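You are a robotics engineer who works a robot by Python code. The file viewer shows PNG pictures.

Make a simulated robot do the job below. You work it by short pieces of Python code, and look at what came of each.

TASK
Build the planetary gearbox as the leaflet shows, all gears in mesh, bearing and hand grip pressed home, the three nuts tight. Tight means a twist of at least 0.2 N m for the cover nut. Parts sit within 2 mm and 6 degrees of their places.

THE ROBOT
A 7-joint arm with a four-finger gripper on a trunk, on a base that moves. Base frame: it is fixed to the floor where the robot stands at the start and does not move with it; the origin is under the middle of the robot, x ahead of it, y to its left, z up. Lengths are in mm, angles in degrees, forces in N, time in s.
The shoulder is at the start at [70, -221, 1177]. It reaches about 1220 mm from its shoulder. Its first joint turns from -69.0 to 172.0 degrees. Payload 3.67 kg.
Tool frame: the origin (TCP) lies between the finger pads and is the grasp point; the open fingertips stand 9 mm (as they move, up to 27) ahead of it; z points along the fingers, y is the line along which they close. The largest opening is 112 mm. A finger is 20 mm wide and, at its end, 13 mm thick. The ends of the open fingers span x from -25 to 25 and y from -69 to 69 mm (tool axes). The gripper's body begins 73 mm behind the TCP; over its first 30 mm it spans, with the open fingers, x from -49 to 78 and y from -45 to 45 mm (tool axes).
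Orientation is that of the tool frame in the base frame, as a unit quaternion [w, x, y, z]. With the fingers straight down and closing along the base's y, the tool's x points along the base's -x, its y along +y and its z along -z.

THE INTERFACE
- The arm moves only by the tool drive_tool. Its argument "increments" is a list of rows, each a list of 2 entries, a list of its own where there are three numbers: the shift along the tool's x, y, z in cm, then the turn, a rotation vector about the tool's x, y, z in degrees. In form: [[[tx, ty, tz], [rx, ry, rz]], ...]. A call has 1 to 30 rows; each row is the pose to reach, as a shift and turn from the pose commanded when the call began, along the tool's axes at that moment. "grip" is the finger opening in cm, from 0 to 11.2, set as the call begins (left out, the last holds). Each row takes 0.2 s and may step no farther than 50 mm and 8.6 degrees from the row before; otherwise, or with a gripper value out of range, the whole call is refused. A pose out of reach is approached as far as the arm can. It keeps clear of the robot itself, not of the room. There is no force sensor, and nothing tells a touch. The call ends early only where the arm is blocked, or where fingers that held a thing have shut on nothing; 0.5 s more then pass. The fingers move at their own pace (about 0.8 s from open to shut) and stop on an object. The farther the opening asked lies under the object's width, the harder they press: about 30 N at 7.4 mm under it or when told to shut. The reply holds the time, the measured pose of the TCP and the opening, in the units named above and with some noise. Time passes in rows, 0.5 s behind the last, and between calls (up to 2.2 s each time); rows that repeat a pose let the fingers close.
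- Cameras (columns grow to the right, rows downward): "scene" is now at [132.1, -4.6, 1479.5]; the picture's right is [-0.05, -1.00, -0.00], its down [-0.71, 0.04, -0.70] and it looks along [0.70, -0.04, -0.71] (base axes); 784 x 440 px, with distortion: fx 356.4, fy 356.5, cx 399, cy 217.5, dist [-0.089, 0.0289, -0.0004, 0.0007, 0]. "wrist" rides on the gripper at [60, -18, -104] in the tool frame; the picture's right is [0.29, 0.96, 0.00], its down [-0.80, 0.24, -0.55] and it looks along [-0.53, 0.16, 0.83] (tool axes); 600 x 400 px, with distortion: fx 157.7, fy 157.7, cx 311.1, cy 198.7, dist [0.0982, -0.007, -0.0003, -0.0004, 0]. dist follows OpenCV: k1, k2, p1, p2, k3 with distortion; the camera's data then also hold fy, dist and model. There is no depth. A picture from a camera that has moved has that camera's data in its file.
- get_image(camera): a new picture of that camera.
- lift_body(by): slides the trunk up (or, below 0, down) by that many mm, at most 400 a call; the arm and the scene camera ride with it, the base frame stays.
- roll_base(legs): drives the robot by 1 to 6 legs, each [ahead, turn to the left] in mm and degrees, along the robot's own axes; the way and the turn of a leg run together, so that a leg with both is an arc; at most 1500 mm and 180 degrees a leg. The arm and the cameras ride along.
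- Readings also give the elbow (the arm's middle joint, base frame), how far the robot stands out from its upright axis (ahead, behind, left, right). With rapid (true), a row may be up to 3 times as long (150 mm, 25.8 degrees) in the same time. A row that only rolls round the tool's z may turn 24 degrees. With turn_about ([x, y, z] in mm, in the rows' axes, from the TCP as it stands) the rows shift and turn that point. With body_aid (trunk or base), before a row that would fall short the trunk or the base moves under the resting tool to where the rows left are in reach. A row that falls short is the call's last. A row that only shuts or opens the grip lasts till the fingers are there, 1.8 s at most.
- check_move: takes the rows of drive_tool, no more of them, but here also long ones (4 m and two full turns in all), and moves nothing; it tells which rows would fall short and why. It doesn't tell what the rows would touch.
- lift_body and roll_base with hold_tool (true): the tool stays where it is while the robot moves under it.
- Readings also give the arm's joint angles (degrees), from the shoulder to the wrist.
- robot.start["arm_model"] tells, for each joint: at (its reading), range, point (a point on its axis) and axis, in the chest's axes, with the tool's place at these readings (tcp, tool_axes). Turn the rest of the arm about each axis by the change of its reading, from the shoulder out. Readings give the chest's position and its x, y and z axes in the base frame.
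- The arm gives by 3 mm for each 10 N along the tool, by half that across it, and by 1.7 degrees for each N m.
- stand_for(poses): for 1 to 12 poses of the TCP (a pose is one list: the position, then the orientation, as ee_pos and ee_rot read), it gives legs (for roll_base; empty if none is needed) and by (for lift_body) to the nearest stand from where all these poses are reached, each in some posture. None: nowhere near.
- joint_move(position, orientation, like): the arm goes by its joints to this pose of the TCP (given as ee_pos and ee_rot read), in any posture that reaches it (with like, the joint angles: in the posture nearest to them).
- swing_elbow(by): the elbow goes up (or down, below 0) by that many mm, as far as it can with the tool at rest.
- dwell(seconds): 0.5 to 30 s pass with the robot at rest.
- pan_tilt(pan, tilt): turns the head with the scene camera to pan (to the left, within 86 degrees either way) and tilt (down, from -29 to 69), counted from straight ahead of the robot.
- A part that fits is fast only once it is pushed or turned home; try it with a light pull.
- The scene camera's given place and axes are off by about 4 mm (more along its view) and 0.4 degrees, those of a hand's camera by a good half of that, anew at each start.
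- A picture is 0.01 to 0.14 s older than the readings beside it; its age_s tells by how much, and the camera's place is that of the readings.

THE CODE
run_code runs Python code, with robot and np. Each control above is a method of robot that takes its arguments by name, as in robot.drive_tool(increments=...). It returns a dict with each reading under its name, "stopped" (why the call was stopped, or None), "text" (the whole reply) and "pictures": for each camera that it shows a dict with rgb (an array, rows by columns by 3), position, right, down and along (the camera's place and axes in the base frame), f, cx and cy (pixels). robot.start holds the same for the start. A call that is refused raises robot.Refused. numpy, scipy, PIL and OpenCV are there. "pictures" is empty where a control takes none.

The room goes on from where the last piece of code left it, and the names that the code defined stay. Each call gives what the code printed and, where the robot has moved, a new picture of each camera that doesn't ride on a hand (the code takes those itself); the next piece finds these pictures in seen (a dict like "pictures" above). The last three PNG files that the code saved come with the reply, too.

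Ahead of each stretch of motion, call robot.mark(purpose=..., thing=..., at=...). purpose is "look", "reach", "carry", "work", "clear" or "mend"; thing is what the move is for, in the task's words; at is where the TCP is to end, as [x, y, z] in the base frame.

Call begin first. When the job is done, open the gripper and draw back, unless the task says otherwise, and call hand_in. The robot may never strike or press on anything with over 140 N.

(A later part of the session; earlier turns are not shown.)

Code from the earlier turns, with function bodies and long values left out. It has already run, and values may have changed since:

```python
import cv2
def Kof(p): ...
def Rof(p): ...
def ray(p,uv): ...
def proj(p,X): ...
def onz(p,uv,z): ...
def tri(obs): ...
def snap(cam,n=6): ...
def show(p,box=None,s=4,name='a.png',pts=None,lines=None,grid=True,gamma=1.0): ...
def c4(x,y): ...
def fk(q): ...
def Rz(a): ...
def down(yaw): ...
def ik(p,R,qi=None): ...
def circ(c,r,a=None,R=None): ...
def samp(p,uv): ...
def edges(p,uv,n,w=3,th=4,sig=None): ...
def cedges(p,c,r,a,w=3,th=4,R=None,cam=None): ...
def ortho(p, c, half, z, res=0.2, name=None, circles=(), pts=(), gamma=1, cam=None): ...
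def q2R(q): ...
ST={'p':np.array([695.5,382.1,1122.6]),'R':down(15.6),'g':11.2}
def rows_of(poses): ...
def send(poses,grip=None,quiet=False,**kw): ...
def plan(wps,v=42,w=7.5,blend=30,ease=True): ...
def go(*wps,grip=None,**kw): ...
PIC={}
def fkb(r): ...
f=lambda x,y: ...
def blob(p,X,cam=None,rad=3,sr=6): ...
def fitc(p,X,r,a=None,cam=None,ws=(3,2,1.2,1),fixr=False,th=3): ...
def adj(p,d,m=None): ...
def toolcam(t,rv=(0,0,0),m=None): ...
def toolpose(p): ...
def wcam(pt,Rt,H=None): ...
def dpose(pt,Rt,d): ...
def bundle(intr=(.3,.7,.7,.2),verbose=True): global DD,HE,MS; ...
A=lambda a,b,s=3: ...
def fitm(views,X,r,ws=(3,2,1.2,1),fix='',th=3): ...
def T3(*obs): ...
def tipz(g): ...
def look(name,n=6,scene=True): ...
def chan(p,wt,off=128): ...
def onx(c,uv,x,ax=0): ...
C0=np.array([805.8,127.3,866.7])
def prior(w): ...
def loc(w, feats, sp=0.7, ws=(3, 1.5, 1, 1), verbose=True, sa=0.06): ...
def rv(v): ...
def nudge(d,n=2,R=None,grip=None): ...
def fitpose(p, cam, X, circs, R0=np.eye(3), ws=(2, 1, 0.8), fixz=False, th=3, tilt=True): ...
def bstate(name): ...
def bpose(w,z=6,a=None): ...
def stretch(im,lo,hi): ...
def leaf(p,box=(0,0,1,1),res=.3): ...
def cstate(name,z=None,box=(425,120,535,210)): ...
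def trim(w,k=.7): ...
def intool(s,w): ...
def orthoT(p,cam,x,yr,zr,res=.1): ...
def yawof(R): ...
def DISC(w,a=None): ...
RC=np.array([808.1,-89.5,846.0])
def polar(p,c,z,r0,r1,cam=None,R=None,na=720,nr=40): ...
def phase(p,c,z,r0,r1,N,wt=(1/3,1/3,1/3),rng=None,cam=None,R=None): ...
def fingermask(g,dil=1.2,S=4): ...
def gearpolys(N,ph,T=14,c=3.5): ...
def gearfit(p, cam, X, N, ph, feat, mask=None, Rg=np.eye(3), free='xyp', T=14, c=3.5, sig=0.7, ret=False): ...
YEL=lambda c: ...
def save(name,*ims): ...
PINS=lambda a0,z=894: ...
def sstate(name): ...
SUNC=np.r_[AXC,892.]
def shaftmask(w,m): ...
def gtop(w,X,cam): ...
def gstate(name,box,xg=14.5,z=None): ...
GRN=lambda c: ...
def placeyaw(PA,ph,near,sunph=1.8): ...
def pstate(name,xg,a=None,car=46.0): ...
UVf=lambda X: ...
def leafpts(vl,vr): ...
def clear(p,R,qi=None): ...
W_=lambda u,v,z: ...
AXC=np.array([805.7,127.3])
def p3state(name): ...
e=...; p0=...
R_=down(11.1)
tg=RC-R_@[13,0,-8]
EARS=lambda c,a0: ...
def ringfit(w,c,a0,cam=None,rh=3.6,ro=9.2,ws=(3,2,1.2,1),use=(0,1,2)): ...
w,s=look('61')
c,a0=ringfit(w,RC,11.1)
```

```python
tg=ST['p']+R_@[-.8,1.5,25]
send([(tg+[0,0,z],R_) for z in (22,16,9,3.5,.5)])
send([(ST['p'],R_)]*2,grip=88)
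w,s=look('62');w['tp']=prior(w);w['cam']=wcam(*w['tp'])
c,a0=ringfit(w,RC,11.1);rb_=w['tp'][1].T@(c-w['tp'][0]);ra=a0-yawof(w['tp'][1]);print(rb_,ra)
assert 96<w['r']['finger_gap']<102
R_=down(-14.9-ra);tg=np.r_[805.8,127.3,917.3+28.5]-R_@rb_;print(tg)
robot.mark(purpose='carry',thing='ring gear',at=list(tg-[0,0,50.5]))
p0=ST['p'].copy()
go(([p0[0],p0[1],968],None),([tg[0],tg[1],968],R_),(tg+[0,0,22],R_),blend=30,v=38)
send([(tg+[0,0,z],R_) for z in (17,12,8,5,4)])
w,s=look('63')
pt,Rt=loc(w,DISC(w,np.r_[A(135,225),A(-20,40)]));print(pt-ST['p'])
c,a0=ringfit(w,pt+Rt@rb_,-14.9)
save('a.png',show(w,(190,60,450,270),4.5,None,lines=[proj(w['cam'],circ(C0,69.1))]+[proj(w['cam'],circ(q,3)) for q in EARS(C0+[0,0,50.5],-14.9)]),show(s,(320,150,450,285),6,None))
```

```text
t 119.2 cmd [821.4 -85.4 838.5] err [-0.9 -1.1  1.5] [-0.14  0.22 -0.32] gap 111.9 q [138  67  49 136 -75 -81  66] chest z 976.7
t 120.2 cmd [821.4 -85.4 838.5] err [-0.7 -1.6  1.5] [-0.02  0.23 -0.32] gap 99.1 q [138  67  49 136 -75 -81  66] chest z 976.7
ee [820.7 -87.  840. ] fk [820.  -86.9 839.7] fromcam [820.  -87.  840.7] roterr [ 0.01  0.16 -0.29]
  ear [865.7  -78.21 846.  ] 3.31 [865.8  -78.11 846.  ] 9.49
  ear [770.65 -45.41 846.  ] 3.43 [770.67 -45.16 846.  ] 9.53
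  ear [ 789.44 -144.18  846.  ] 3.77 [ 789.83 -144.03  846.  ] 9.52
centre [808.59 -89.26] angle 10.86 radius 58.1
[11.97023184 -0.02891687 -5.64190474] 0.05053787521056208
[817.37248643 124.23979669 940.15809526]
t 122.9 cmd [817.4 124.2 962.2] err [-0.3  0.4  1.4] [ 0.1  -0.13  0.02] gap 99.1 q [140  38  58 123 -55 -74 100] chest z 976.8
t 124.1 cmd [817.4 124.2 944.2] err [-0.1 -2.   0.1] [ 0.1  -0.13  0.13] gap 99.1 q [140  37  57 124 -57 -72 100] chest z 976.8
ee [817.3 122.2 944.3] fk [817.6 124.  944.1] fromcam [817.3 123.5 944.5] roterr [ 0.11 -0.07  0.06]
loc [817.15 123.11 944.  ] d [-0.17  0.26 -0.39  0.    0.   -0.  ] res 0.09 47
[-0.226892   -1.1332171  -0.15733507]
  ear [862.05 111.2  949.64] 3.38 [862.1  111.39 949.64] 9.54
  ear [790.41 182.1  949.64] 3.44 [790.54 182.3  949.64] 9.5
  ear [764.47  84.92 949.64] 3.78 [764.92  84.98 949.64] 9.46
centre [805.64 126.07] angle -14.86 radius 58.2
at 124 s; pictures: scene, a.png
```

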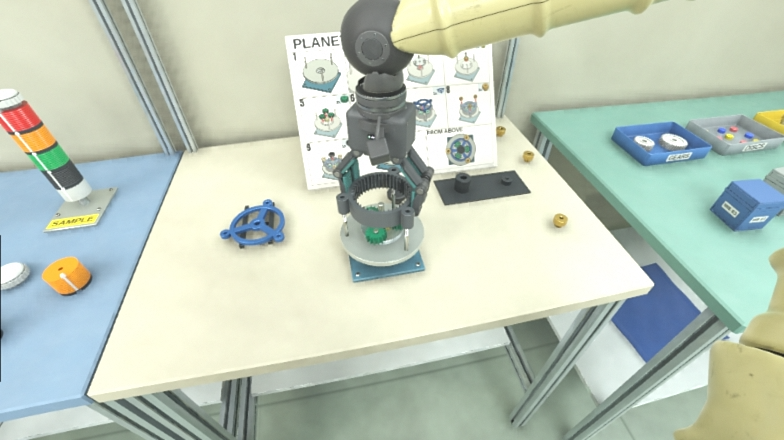

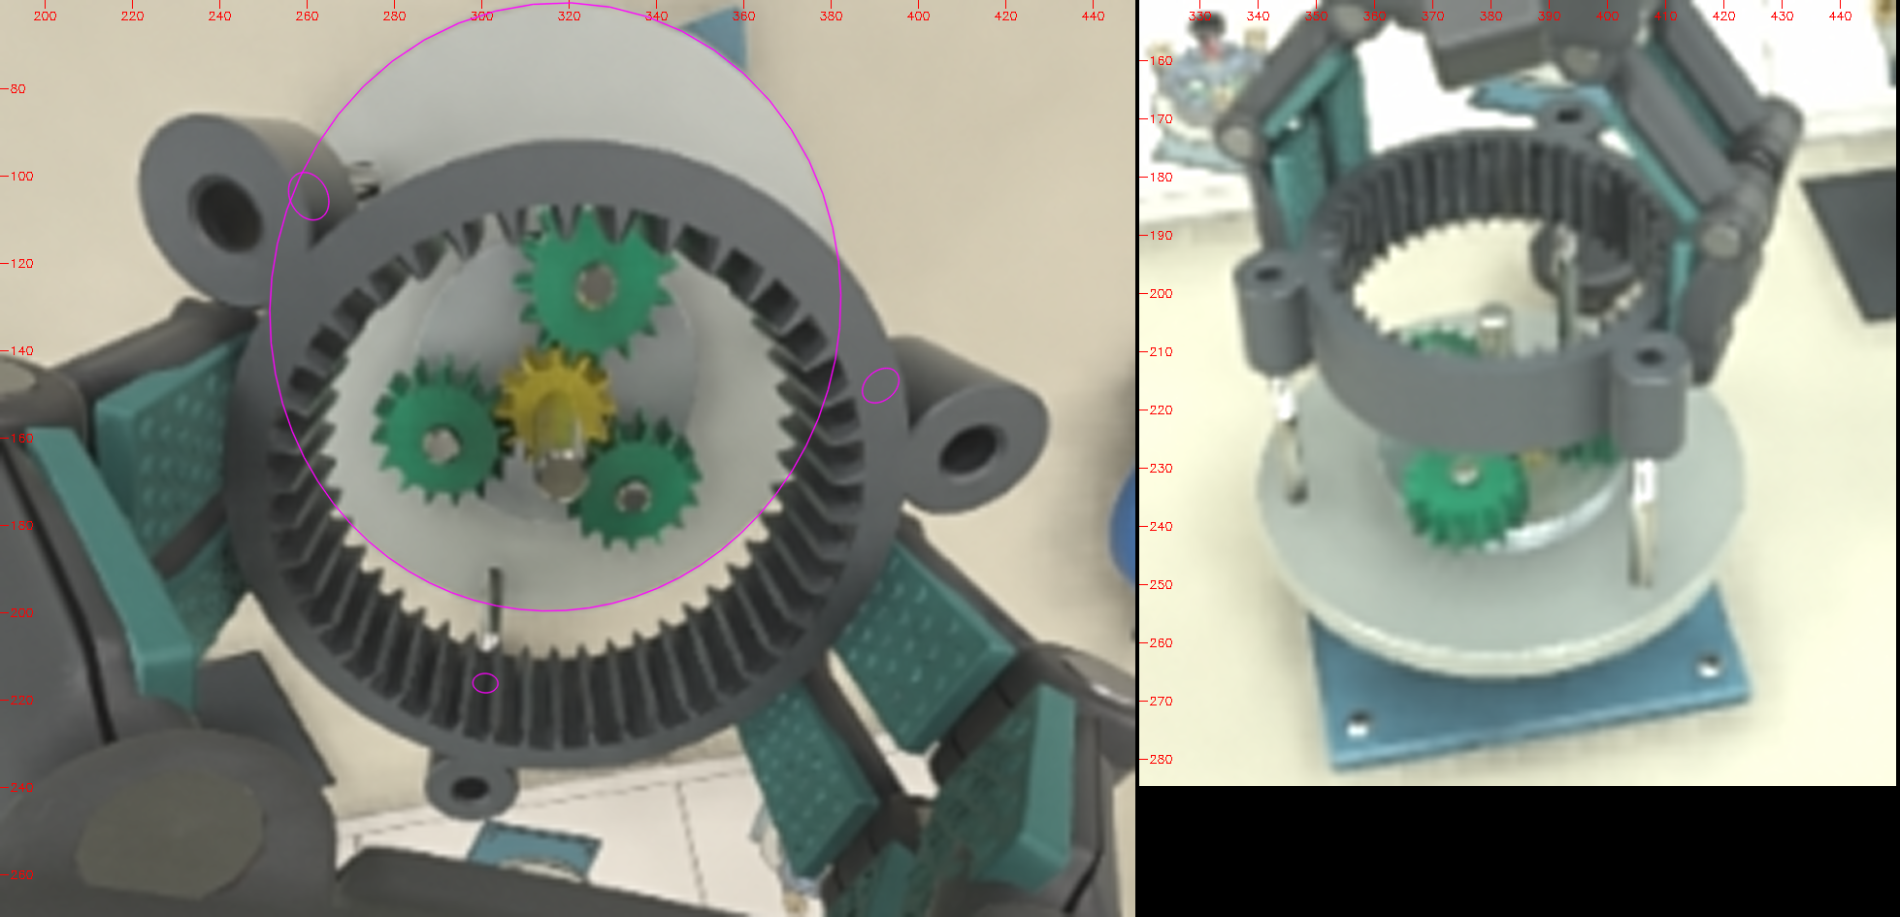

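```python
STUD=EARS(C0+[0,0,50.3],-14.9)
rows=[]
for q in STUD:
    rows.append(np.hstack([cv2.putText(ortho(PIC[n],q,7,q[2],.07,cam=PIC[n]['cam'],circles=[(q,3)]),n,(2,12),0,.45,(255,0,0)) for n in('w3','w7','w13','w25','w30','w38','w47','w53','w60')]))
save('a.png',np.vstack(rows))
```

```text
at 124 s; pictures: a.png
```

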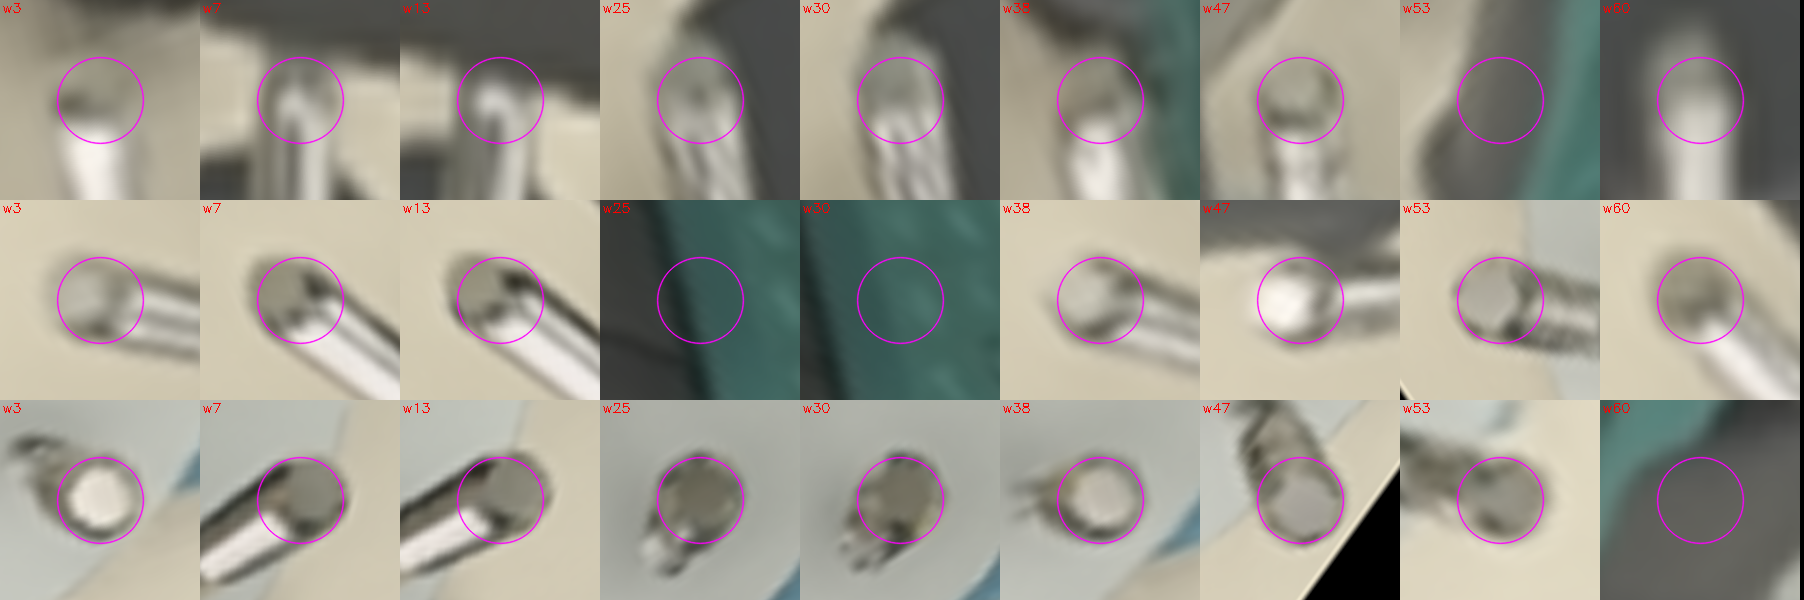

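```python
def rstate(name):
    w,s=look(name)
    pt,Rt=loc(w,DISC(w,np.r_[A(140,220),A(-20,40)]));print('cmd err',pt-ST['p'])
    c,a0=ringfit(w,pt+Rt@rb_,-14.9);print('ring bottom over disc',c[2]-28.5-866.7)
    save('a.png',show(w,(190,40,450,270),4.3,None,lines=[proj(w['cam'],circ(C0,69.1))]),show(s,(320,150,450,285),6,None))
    return w,s,c
p0=ST['p'].copy()
send([(p0+[.1,.8,z],R_) for z in (-.5,-1.3,-2.2)])
w,s,c=rstate('64')
if np.abs(c[:2]-C0[:2]).max()<.7:
    p0=ST['p']+np.r_[(C0-c)[:2]*.6,0]
    send([(p0+[0,0,z],R_) for z in (-1.3,-2.8,-4.5,-6.5,-8.5)])
    w,s,c=rstate('65')
```

```text
t 125.0 cmd [817.5 125.  942. ] err [-2.2 -0.5  0.7] [ 0.1  -0.13  0.13] gap 99.1 q [140  37  57 124 -57 -72 100] chest z 976.8
ee [815.3 124.5 942.7] fk [816.7 124.5 942.9] fromcam [815.6 124.  942.9] roterr [ 0.11 -0.04  0.06]
loc [817.17 123.49 942.6 ] d [ 1.73 -0.76 -0.23 -0.01 -0.02  0.  ] res 0.17 45
cmd err [-0.30542648 -1.5531341   0.63790435]
  ear [862.11 111.56 948.23] 3.4 [862.16 111.78 948.23] 9.55
  ear [790.43 182.48 948.23] 3.44 [790.56 182.67 948.23] 9.5
  ear [764.5   85.34 948.23] 3.76 [764.94  85.36 948.23] 9.47
centre [805.68 126.46] angle -14.87 radius 58.21
ring bottom over disc 53.03181349682188
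at 125 s; pictures: scene, a.png
```

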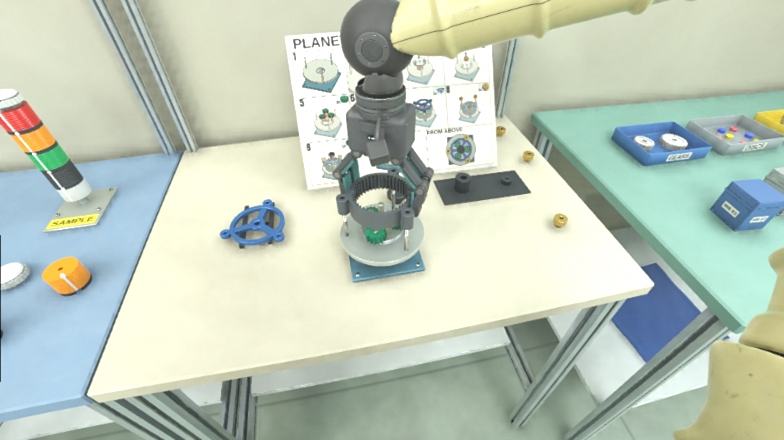

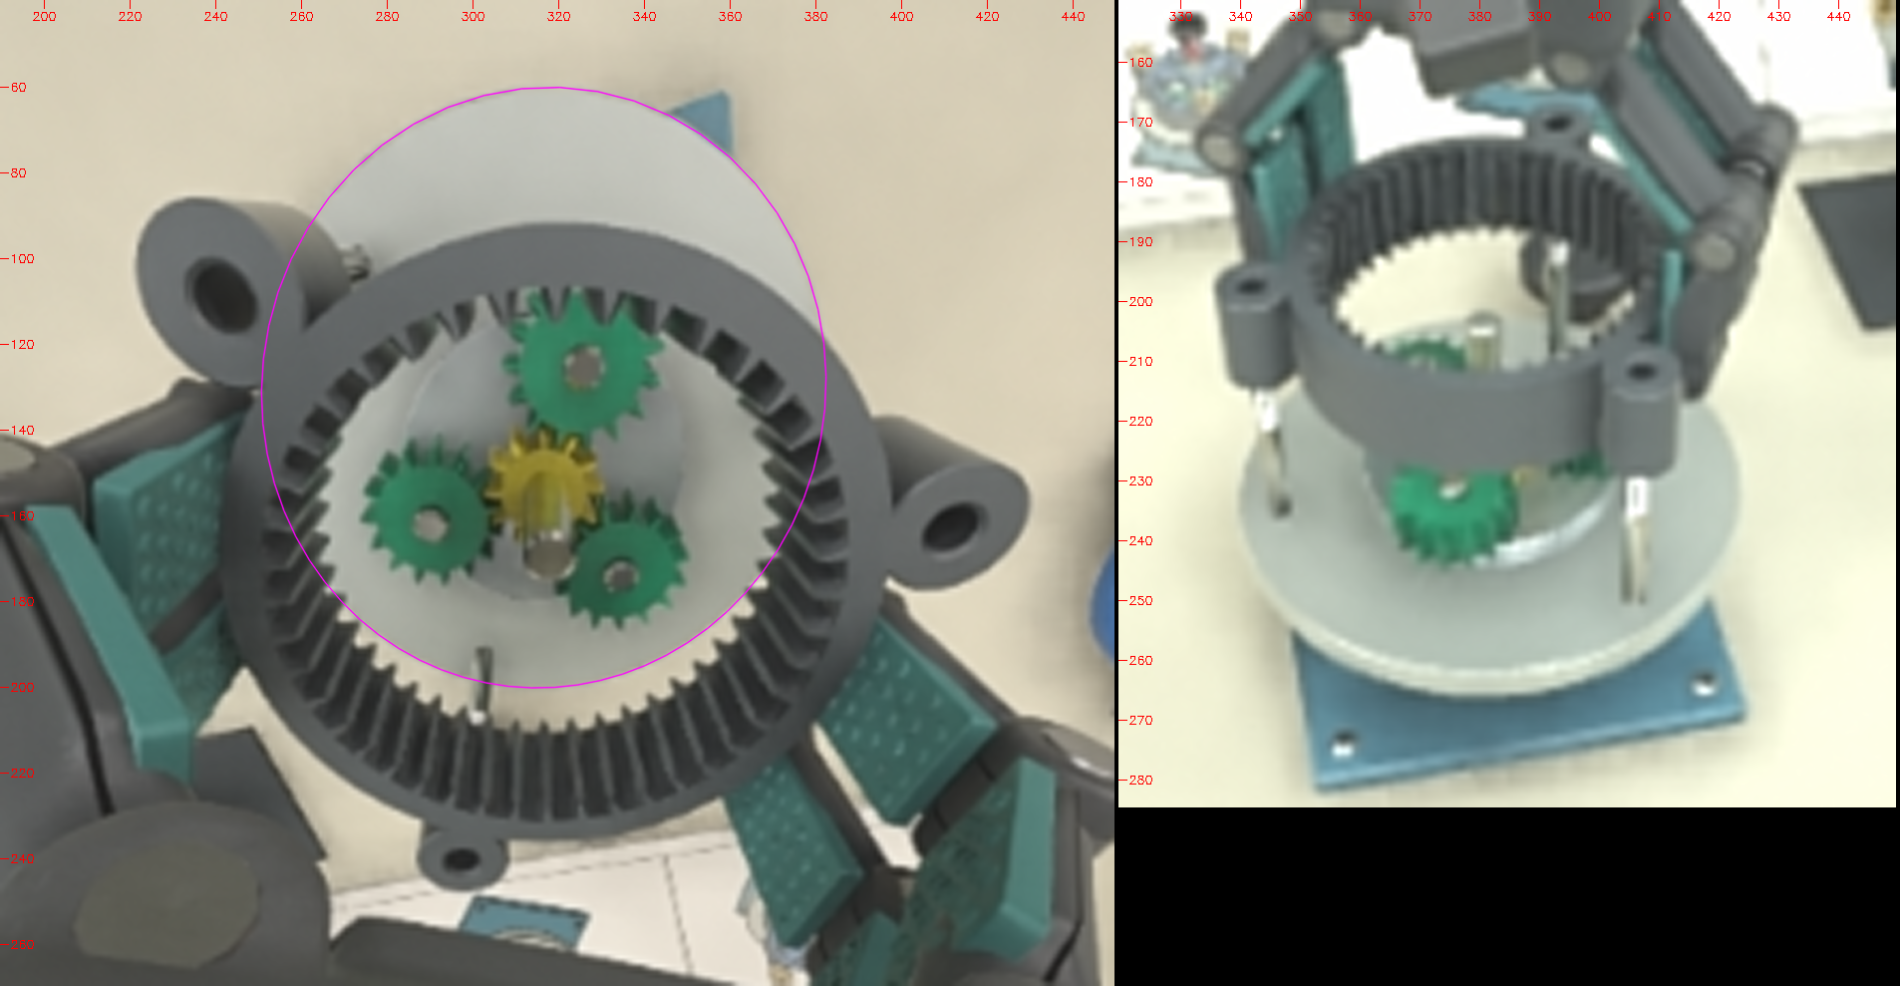

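```python
p0=ST['p']+[.15,.55,0]
send([(p0+[0,0,z],R_) for z in (-.3,-1.3,-2.8,-4.5,-6.5)])
w,s,c=rstate('65')
if c[2]-895.2<48.5:
    p0=ST['p']+np.r_[(C0-c)[:2]*.6,0]
    send([(p0+[0,0,z],R_) for z in (-3,-7,-11,-15,-19,-22,-24,-26,-28)])
    w,s,c=rstate('66')
```

```text
t 126.4 cmd [817.6 125.6 935.5] err [-1.1 -0.7  1.4] [ 0.1  -0.13  0.13] gap 99.1 q [139  37  57 124 -57 -71 101] chest z 976.8
ee [816.5 124.9 936.9] fk [816.5 124.8 936.1] fromcam [817.  124.9 936.4] roterr [ 0.02 -0.12 -0.04]
loc [816.77 124.31 936.58] d [ 0.01 -0.6  -0.09 -0.01  0.    0.  ] res 0.1 45
cmd err [-0.85579319 -1.27733705  1.12295206]
  ear [861.77 112.29 942.2 ] 3.41 [861.82 112.51 942.2 ] 9.54
  ear [790.09 183.3  942.2 ] 3.43 [790.23 183.5  942.2 ] 9.49
  ear [764.02  86.21 942.2 ] 3.78 [764.46  86.26 942.2 ] 9.45
centre [805.3  127.27] angle -14.94 radius 58.23
ring bottom over disc 46.99937659405066
t 128.5 cmd [817.9 125.6 907.5] err [-0.8 -2.1  0.3] [-0.11  0.01  0.25] gap 99.1 q [138  37  55 125 -60 -69 102] chest z 976.4
ee [817.1 123.5 907.8] fk [817.  124.9 907.2] fromcam [817.2 124.7 909.2] roterr [ 0.08 -0.12  0.17]
loc [817.57 124.16 908.39] d [ 0.42  0.07 -0.13  0.   -0.   -0.  ] res 0.17 27
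cmd err [-0.35106414 -1.45497267  0.93138556]
  ear [862.57 112.64 914.01] 3.46 [862.65 112.63 914.01] 9.57
  ear [790.38 183.44 914.01] 3.14 [790.95 183.33 914.01] 9.5
  ear [764.94  85.   914.01] 3.53 [765.46  85.86 914.01] 9.44
centre [805.96 127.03] angle -14.37 radius 58.55
ring bottom over disc 18.811046587822148
at 129 s; pictures: scene, a.png
```

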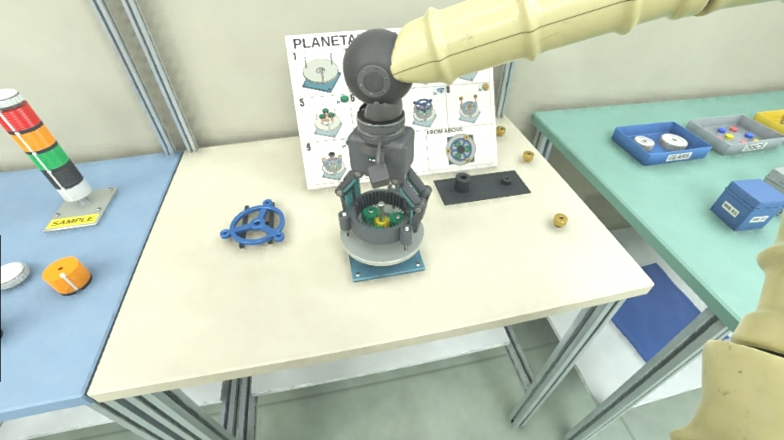

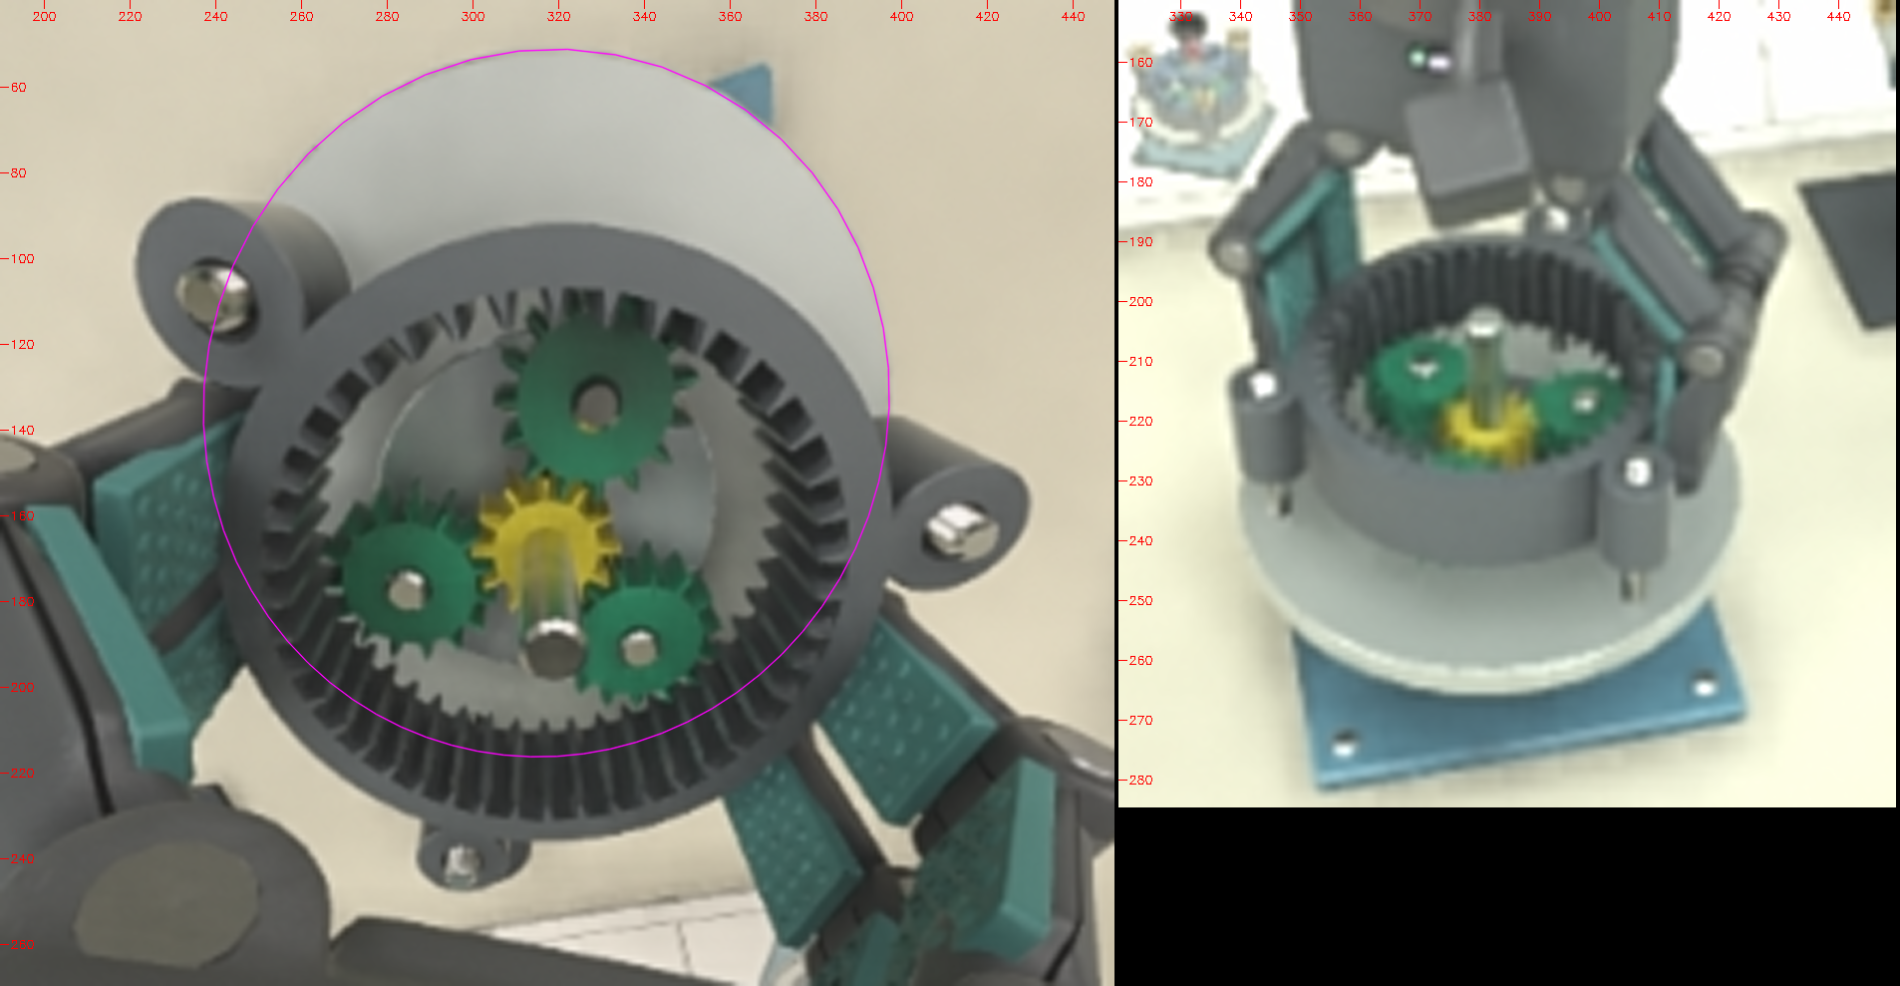

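```python
p0=ST['p'].copy()
r=send([(p0+[0,-.2,z],R_) for z in (-2,-4,-6.5)])
if r['ee_pos'][2]-ST['p'][2]<3.5:
    send([(p0+[0,-.3,z],R_) for z in (-10,-13.5,-17,-19.5,-21.5)])
w,s=look('67');pt,Rt=loc(w,DISC(w,np.r_[A(140,220)]));print('cmd err',pt-ST['p'],'ring top',(pt+Rt@rb_))
save('a.png',show(w,(190,30,450,270),4.3,None,lines=[proj(w['cam'],circ(C0,69.1))],gamma=.8),show(s,(320,150,450,285),6,None))
```

```text
t 129.6 cmd [817.9 125.4 901. ] err [-1.3 -1.2  1.3] [0.01 0.11 0.13] gap 99.1 q [137  37  56 126 -61 -69 102] chest z 977.0
t 130.8 cmd [817.9 125.3 886. ] err [-0.2 -1.4  3.1] [0.13 0.1  0.13] gap 99.1 q [136  37  55 126 -61 -68 102] chest z 977.2
ee [817.7 123.9 889.1] fk [817.4 124.6 890.2] fromcam [816.9 124.5 889.9] roterr [0.1  0.03 0.15]
loc [817.51 123.92 889.38] d [ 0.19 -0.26 -0.1  -0.   -0.    0.  ] res 0.1 27
cmd err [-0.4183233  -1.38696319  3.42499169] ring top [805.92879809 126.94306281 895.03639192]
at 131 s; pictures: scene, a.png
```

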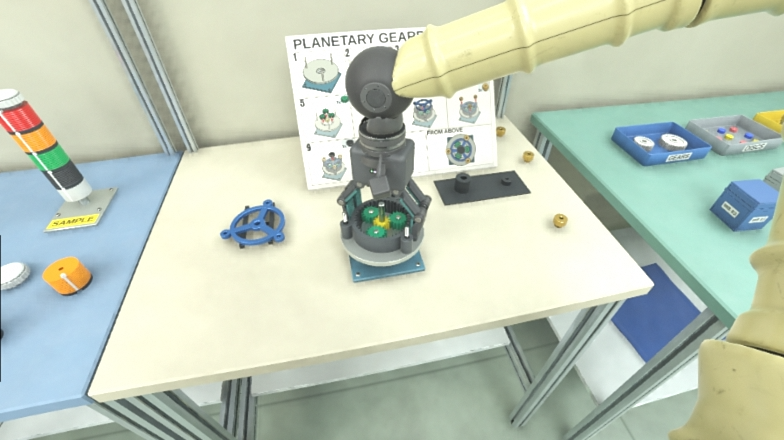

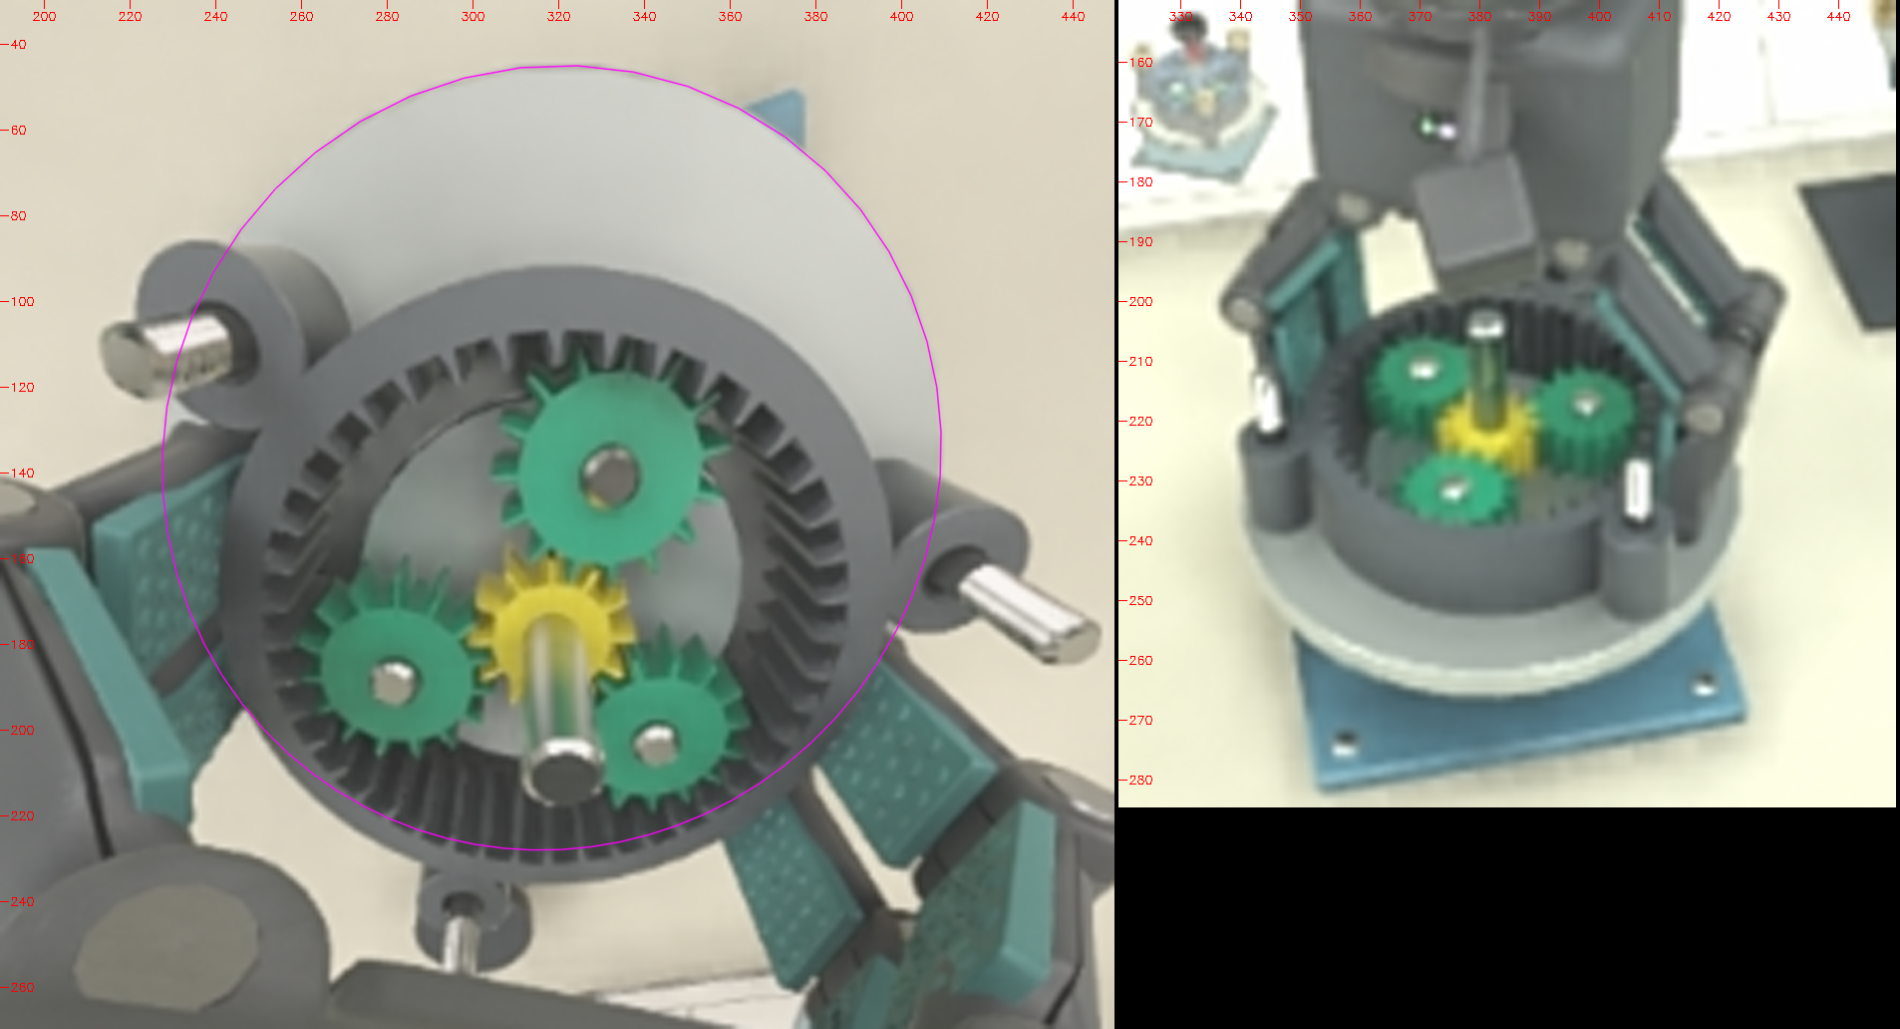

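```python
CV=np.array([844.8,364.8,831.8])
R2=down(-.3);tg=CV-R2@[13,0,6]
robot.mark(purpose='reach',thing='cover',at=list(tg))
send([(ST['p']+[0,-.5,2],R_)],grip=112)
p0=ST['p'].copy();R_=R2
go(([p0[0],p0[1],958],None),([tg[0],tg[1],958],R_),(tg+[0,0,32],R_),blend=22)
send([(tg+[0,0,z],R_) for z in (23,17,14)])
w,s=look('68');w['tp']=prior(w);w['cam']=wcam(*w['tp'])
c,a0=ringfit(w,CV,-.3);print(w['tp'][1].T@(c-w['tp'][0]))
save('a.png',show(w,(200,70,440,260),5,None,lines=[proj(w['cam'],circ(c,50))]),show(s,(180,150,320,280),5,None))
save('b.png',show(s,(330,180,435,285),8,None),show(PIC['w3'],(405,155,500,225),10,None))
```

```text
t 131.7 cmd [817.9 124.8 888. ] err [ 1.  -1.7  0.6] [ 0.13  0.1  -0.34] gap 112.1 q [136  37  54 126 -62 -68 103] chest z 976.9
t 134.5 cmd [857.8 364.7 869.8] err [ 2.   1.5 -0.5] [ 0.11 -0.   -0.16] gap 112.1 q [124  11  62 100 -58 -68  90] chest z 976.8
t 135.4 cmd [857.8 364.7 851.8] err [1.1 0.9 0.2] [ 0.23 -0.   -0.16] gap 112.1 q [124  11  61 101 -59 -66  91] chest z 976.7
ee [858.9 365.6 852. ] fk [858.3 365.  851.3] fromcam [858.5 364.  851.3] roterr [ 0.18  0.05 -0.23]
  ear [903.44 364.59 831.8 ] 3.4 [903.62 364.7  831.8 ] 9.72
  ear [815.53 416.44 831.8 ] 3.31 [815.5 416.4 831.8] 9.66
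  ear [814.88 314.4  831.8 ] 3.46 [814.97 314.36 831.8 ] 9.67
centre [844.62 365.14] angle -0.45 radius 58.87
[14.0578466  0.1654148 19.8658077]
at 135 s; pictures: scene, a.png, b.png
```

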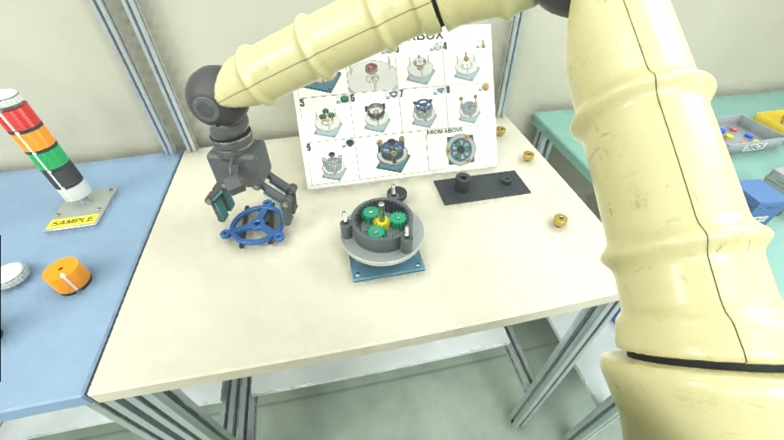

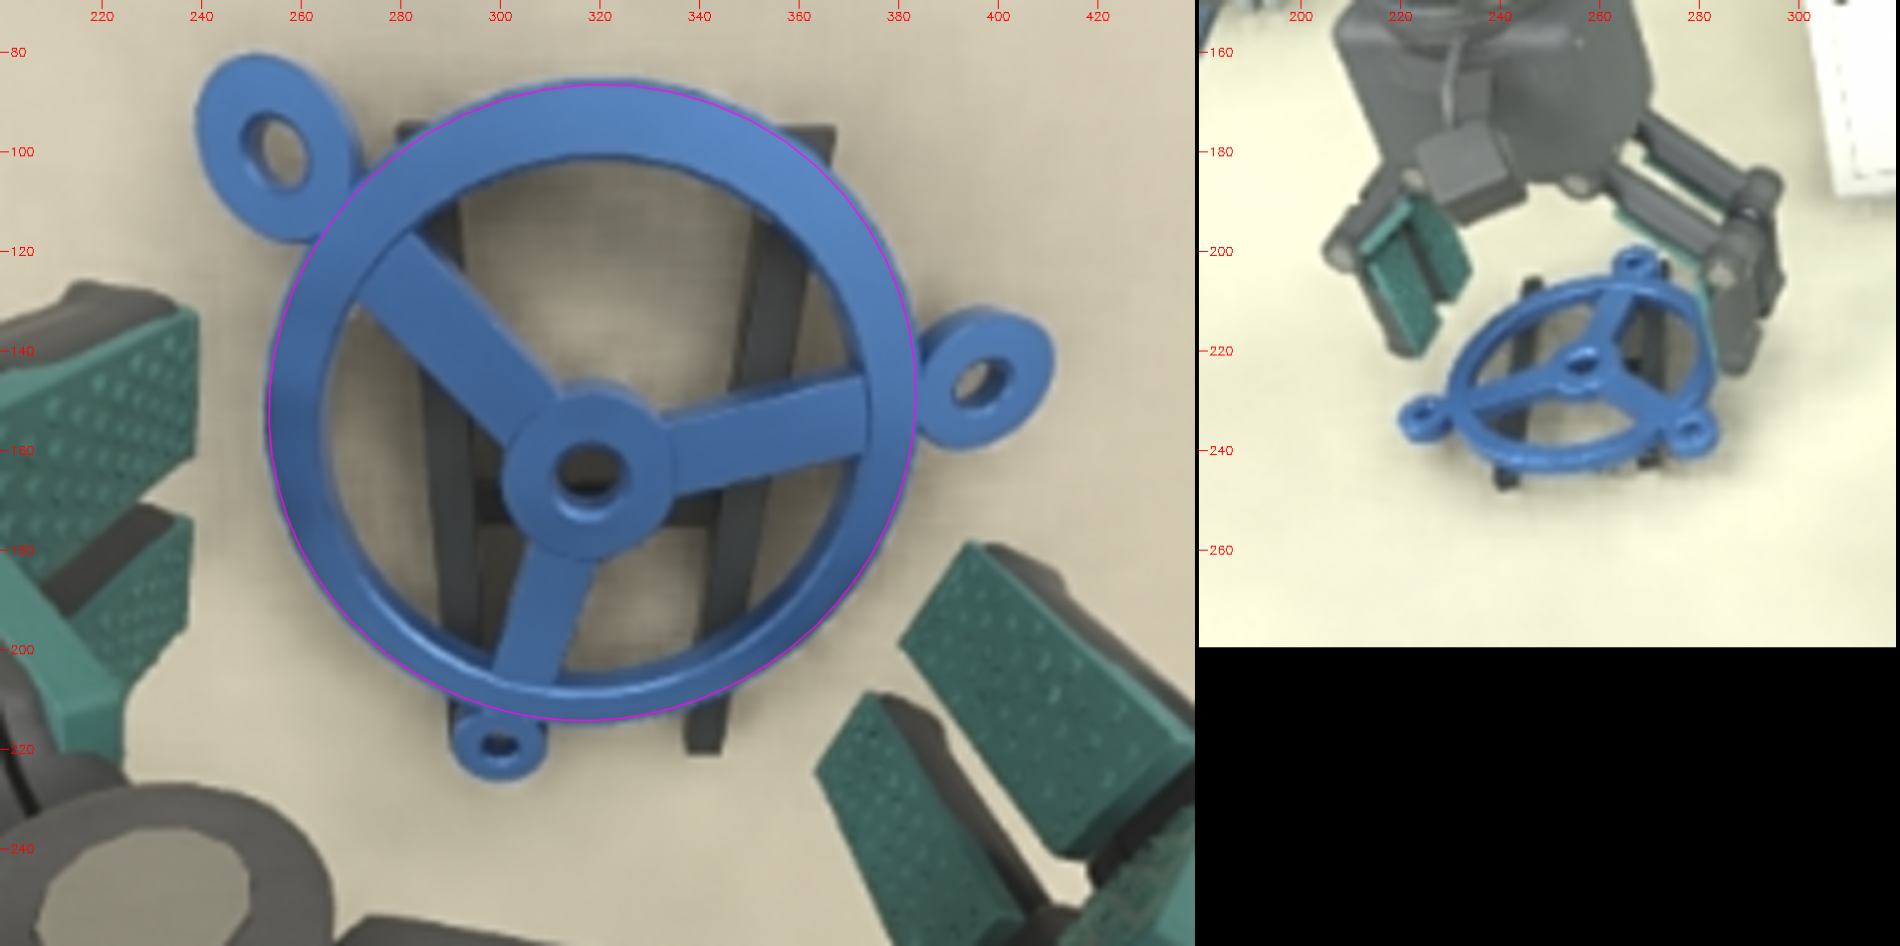

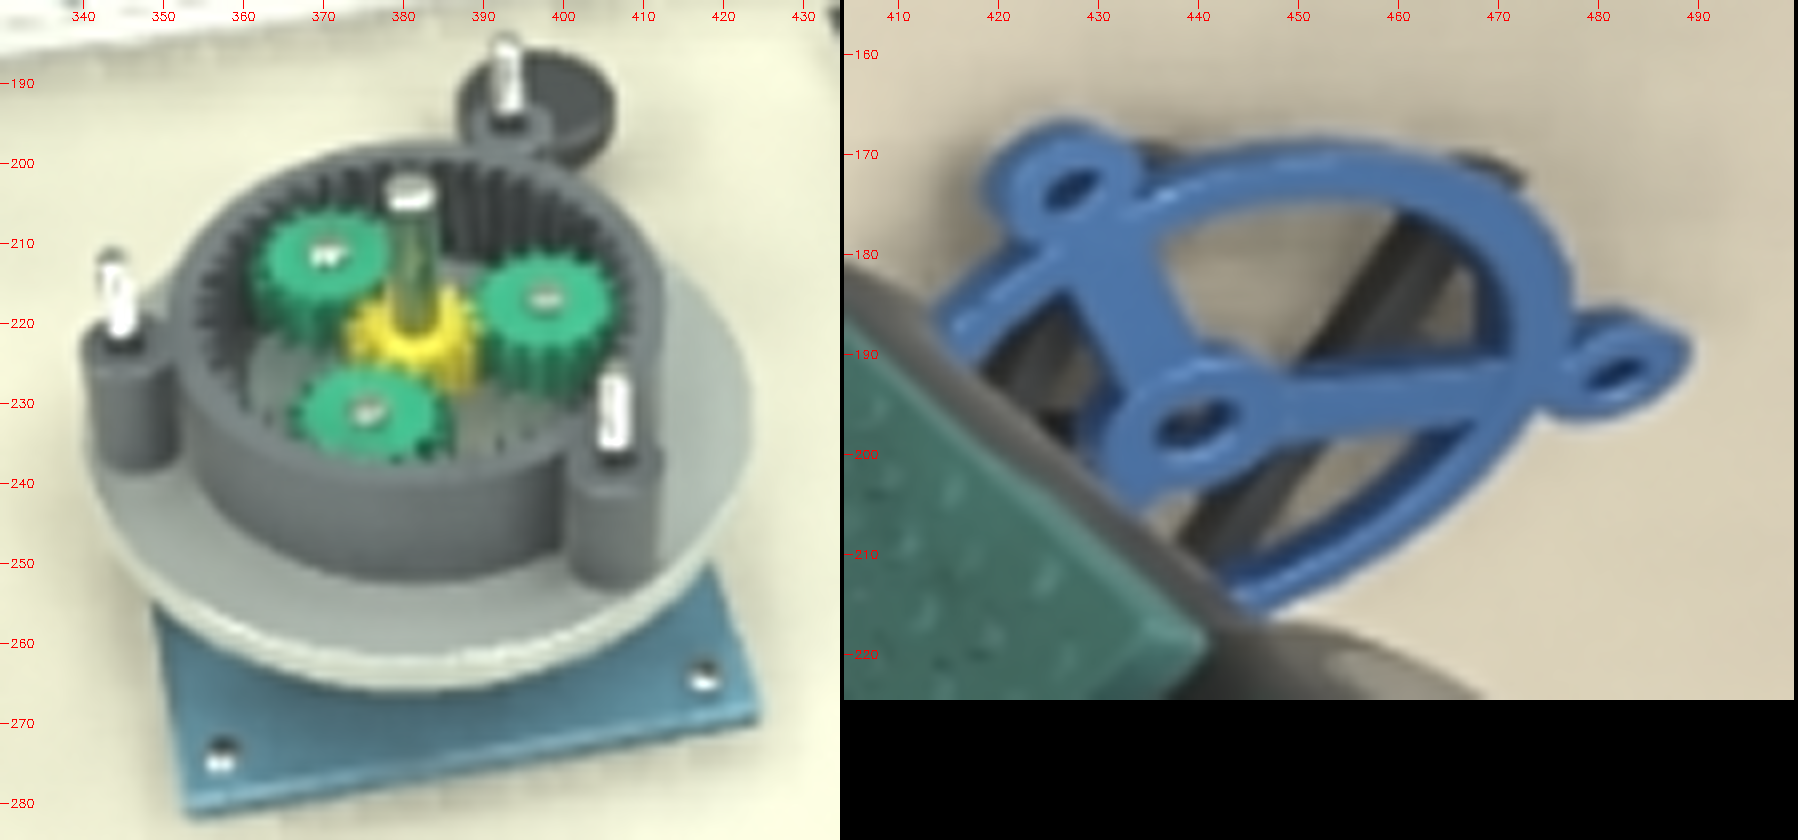

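```python
CV=np.array([844.1,364.9,833.2])
p0=ST['p'].copy()
send([(p0+[-.8,0,z],R_) for z in (-3,-7,-9.8,-10.5)])
send([(ST['p'],R_)]*2,grip=88)
w,s=look('69');w['tp']=prior(w);w['cam']=wcam(*w['tp'])
c,a0=ringfit(w,CV,-.45);rb_=w['tp'][1].T@(c-w['tp'][0]);ra=a0-yawof(w['tp'][1]);print(rb_,ra)
assert 96<w['r']['finger_gap']<103
R_=down(-14.9-ra);tg=np.r_[805.8,127.3,927.5+6]-R_@rb_;print(tg)
robot.mark(purpose='carry',thing='cover',at=list(tg-[0,0,32]))
p0=ST['p'].copy()
go(([p0[0],p0[1],966],None),([tg[0],tg[1],966],R_),(tg+[0,0,20],R_),blend=30,v=38)
send([(tg+[0,.3,z],R_) for z in (15,10,6,4,3)])
def vstate(name,a=np.r_[A(135,225),A(-45,-8),A(12,50)]):
    w,s=look(name)
    pt,Rt=loc(w,DISC(w,a));print('cmd err',pt-ST['p'])
    c,a0=ringfit(w,pt+Rt@rb_,-14.9);print('cover top',c[2],'in hand',Rt.T@(c-pt))
    save('a.png',show(w,(190,40,450,270),4.3,None,lines=[proj(w['cam'],circ(C0,69.1)),proj(w['cam'],circ(np.r_[AXC,927.5],5))]),show(s,(320,150,450,285),6,None))
    return w,s,c
w,s,c=vstate('70')
for n in('w64','w66','w67'): print(n,fitc(PIC[n],np.r_[AXC,927],5,A(-100,70),ws=(2,1.2,1)))
```

```text
t 136.4 cmd [857.  364.7 841.3] err [ 0.2 -0.6  0.7] [ 0.11 -0.   -0.16] gap 112.1 q [123  11  61 101 -60 -66  91] chest z 977.2
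t 137.2 cmd [857.  364.7 841.3] err [ 0.5 -0.9  0.4] [ 0.23 -0.   -0.16] gap 99.0 q [123  11  61 101 -60 -66  91] chest z 977.1
ee [857.5 363.8 841.7] fk [857.9 364.4 841.6] fromcam [856.3 363.2 842.1] roterr [ 0.2   0.03 -0.14]
  ear [901.63 363.28 833.2 ] 3.42 [901.8  363.36 833.2 ] 9.57
  ear [814.07 414.56 833.2 ] 3.72 [814.62 414.6  833.2 ] 9.6
  ear [813.89 313.4  833.2 ] 3.42 [814.   313.49 833.2 ] 9.64
centre [843.2  363.75] angle -0.28 radius 58.42
[13.68515624  0.11498246  8.72239809] 0.16291145679618074
[818.98506716 123.63247683 942.22239809]
t 140.1 cmd [819.  123.6 962.2] err [-0.5 -2.1  0.2] [-0.24 -0.08  0.24] gap 99.0 q [140  38  58 123 -56 -74 100] chest z 976.8
t 141.4 cmd [819.  123.9 945.2] err [ 0.4 -1.5  1.1] [-0.24 -0.08 -0.11] gap 99.0 q [140  37  57 124 -56 -73 100] chest z 976.8
ee [819.4 122.4 946.3] fk [819.7 123.8 945.8] fromcam [820.1 122.7 946.2] roterr [-0.14 -0.05 -0.28]
loc [819.78 123.1  946.69] d [ 0.03  0.57  0.47  0.01 -0.   -0.  ] res 0.16 55
cmd err [ 0.79734769 -0.83488546  1.47233263]
  ear [863.15 111.21 937.95] 3.42 [863.31 111.34 937.95] 9.57
  ear [791.41 183.19 937.95] 3.63 [791.89 183.12 937.95] 9.52
  ear [764.81  85.13 937.95] 3.55 [765.48  85.62 937.95] 9.61
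centre [806.46 126.51] angle -15.14 radius 58.69
cover top 937.9514824905796 in hand [13.76604581 -0.21753995  8.72291778]
w64 (array([803.3653849 , 127.48689915, 927.        ]), np.float64(5.4821311056914865), np.float64(0.18879087017422547), 57)
w66 (array([805.64756995, 127.31136425, 927.        ]), np.float64(3.985599900081843), np.float64(0.11850219531506195), 57)
w67 (array([804.21004262, 127.24096695, 927.        ]), np.float64(5.055337424098106), np.float64(0.10639862887234403), 57)
at 141 s; pictures: scene, a.png
```

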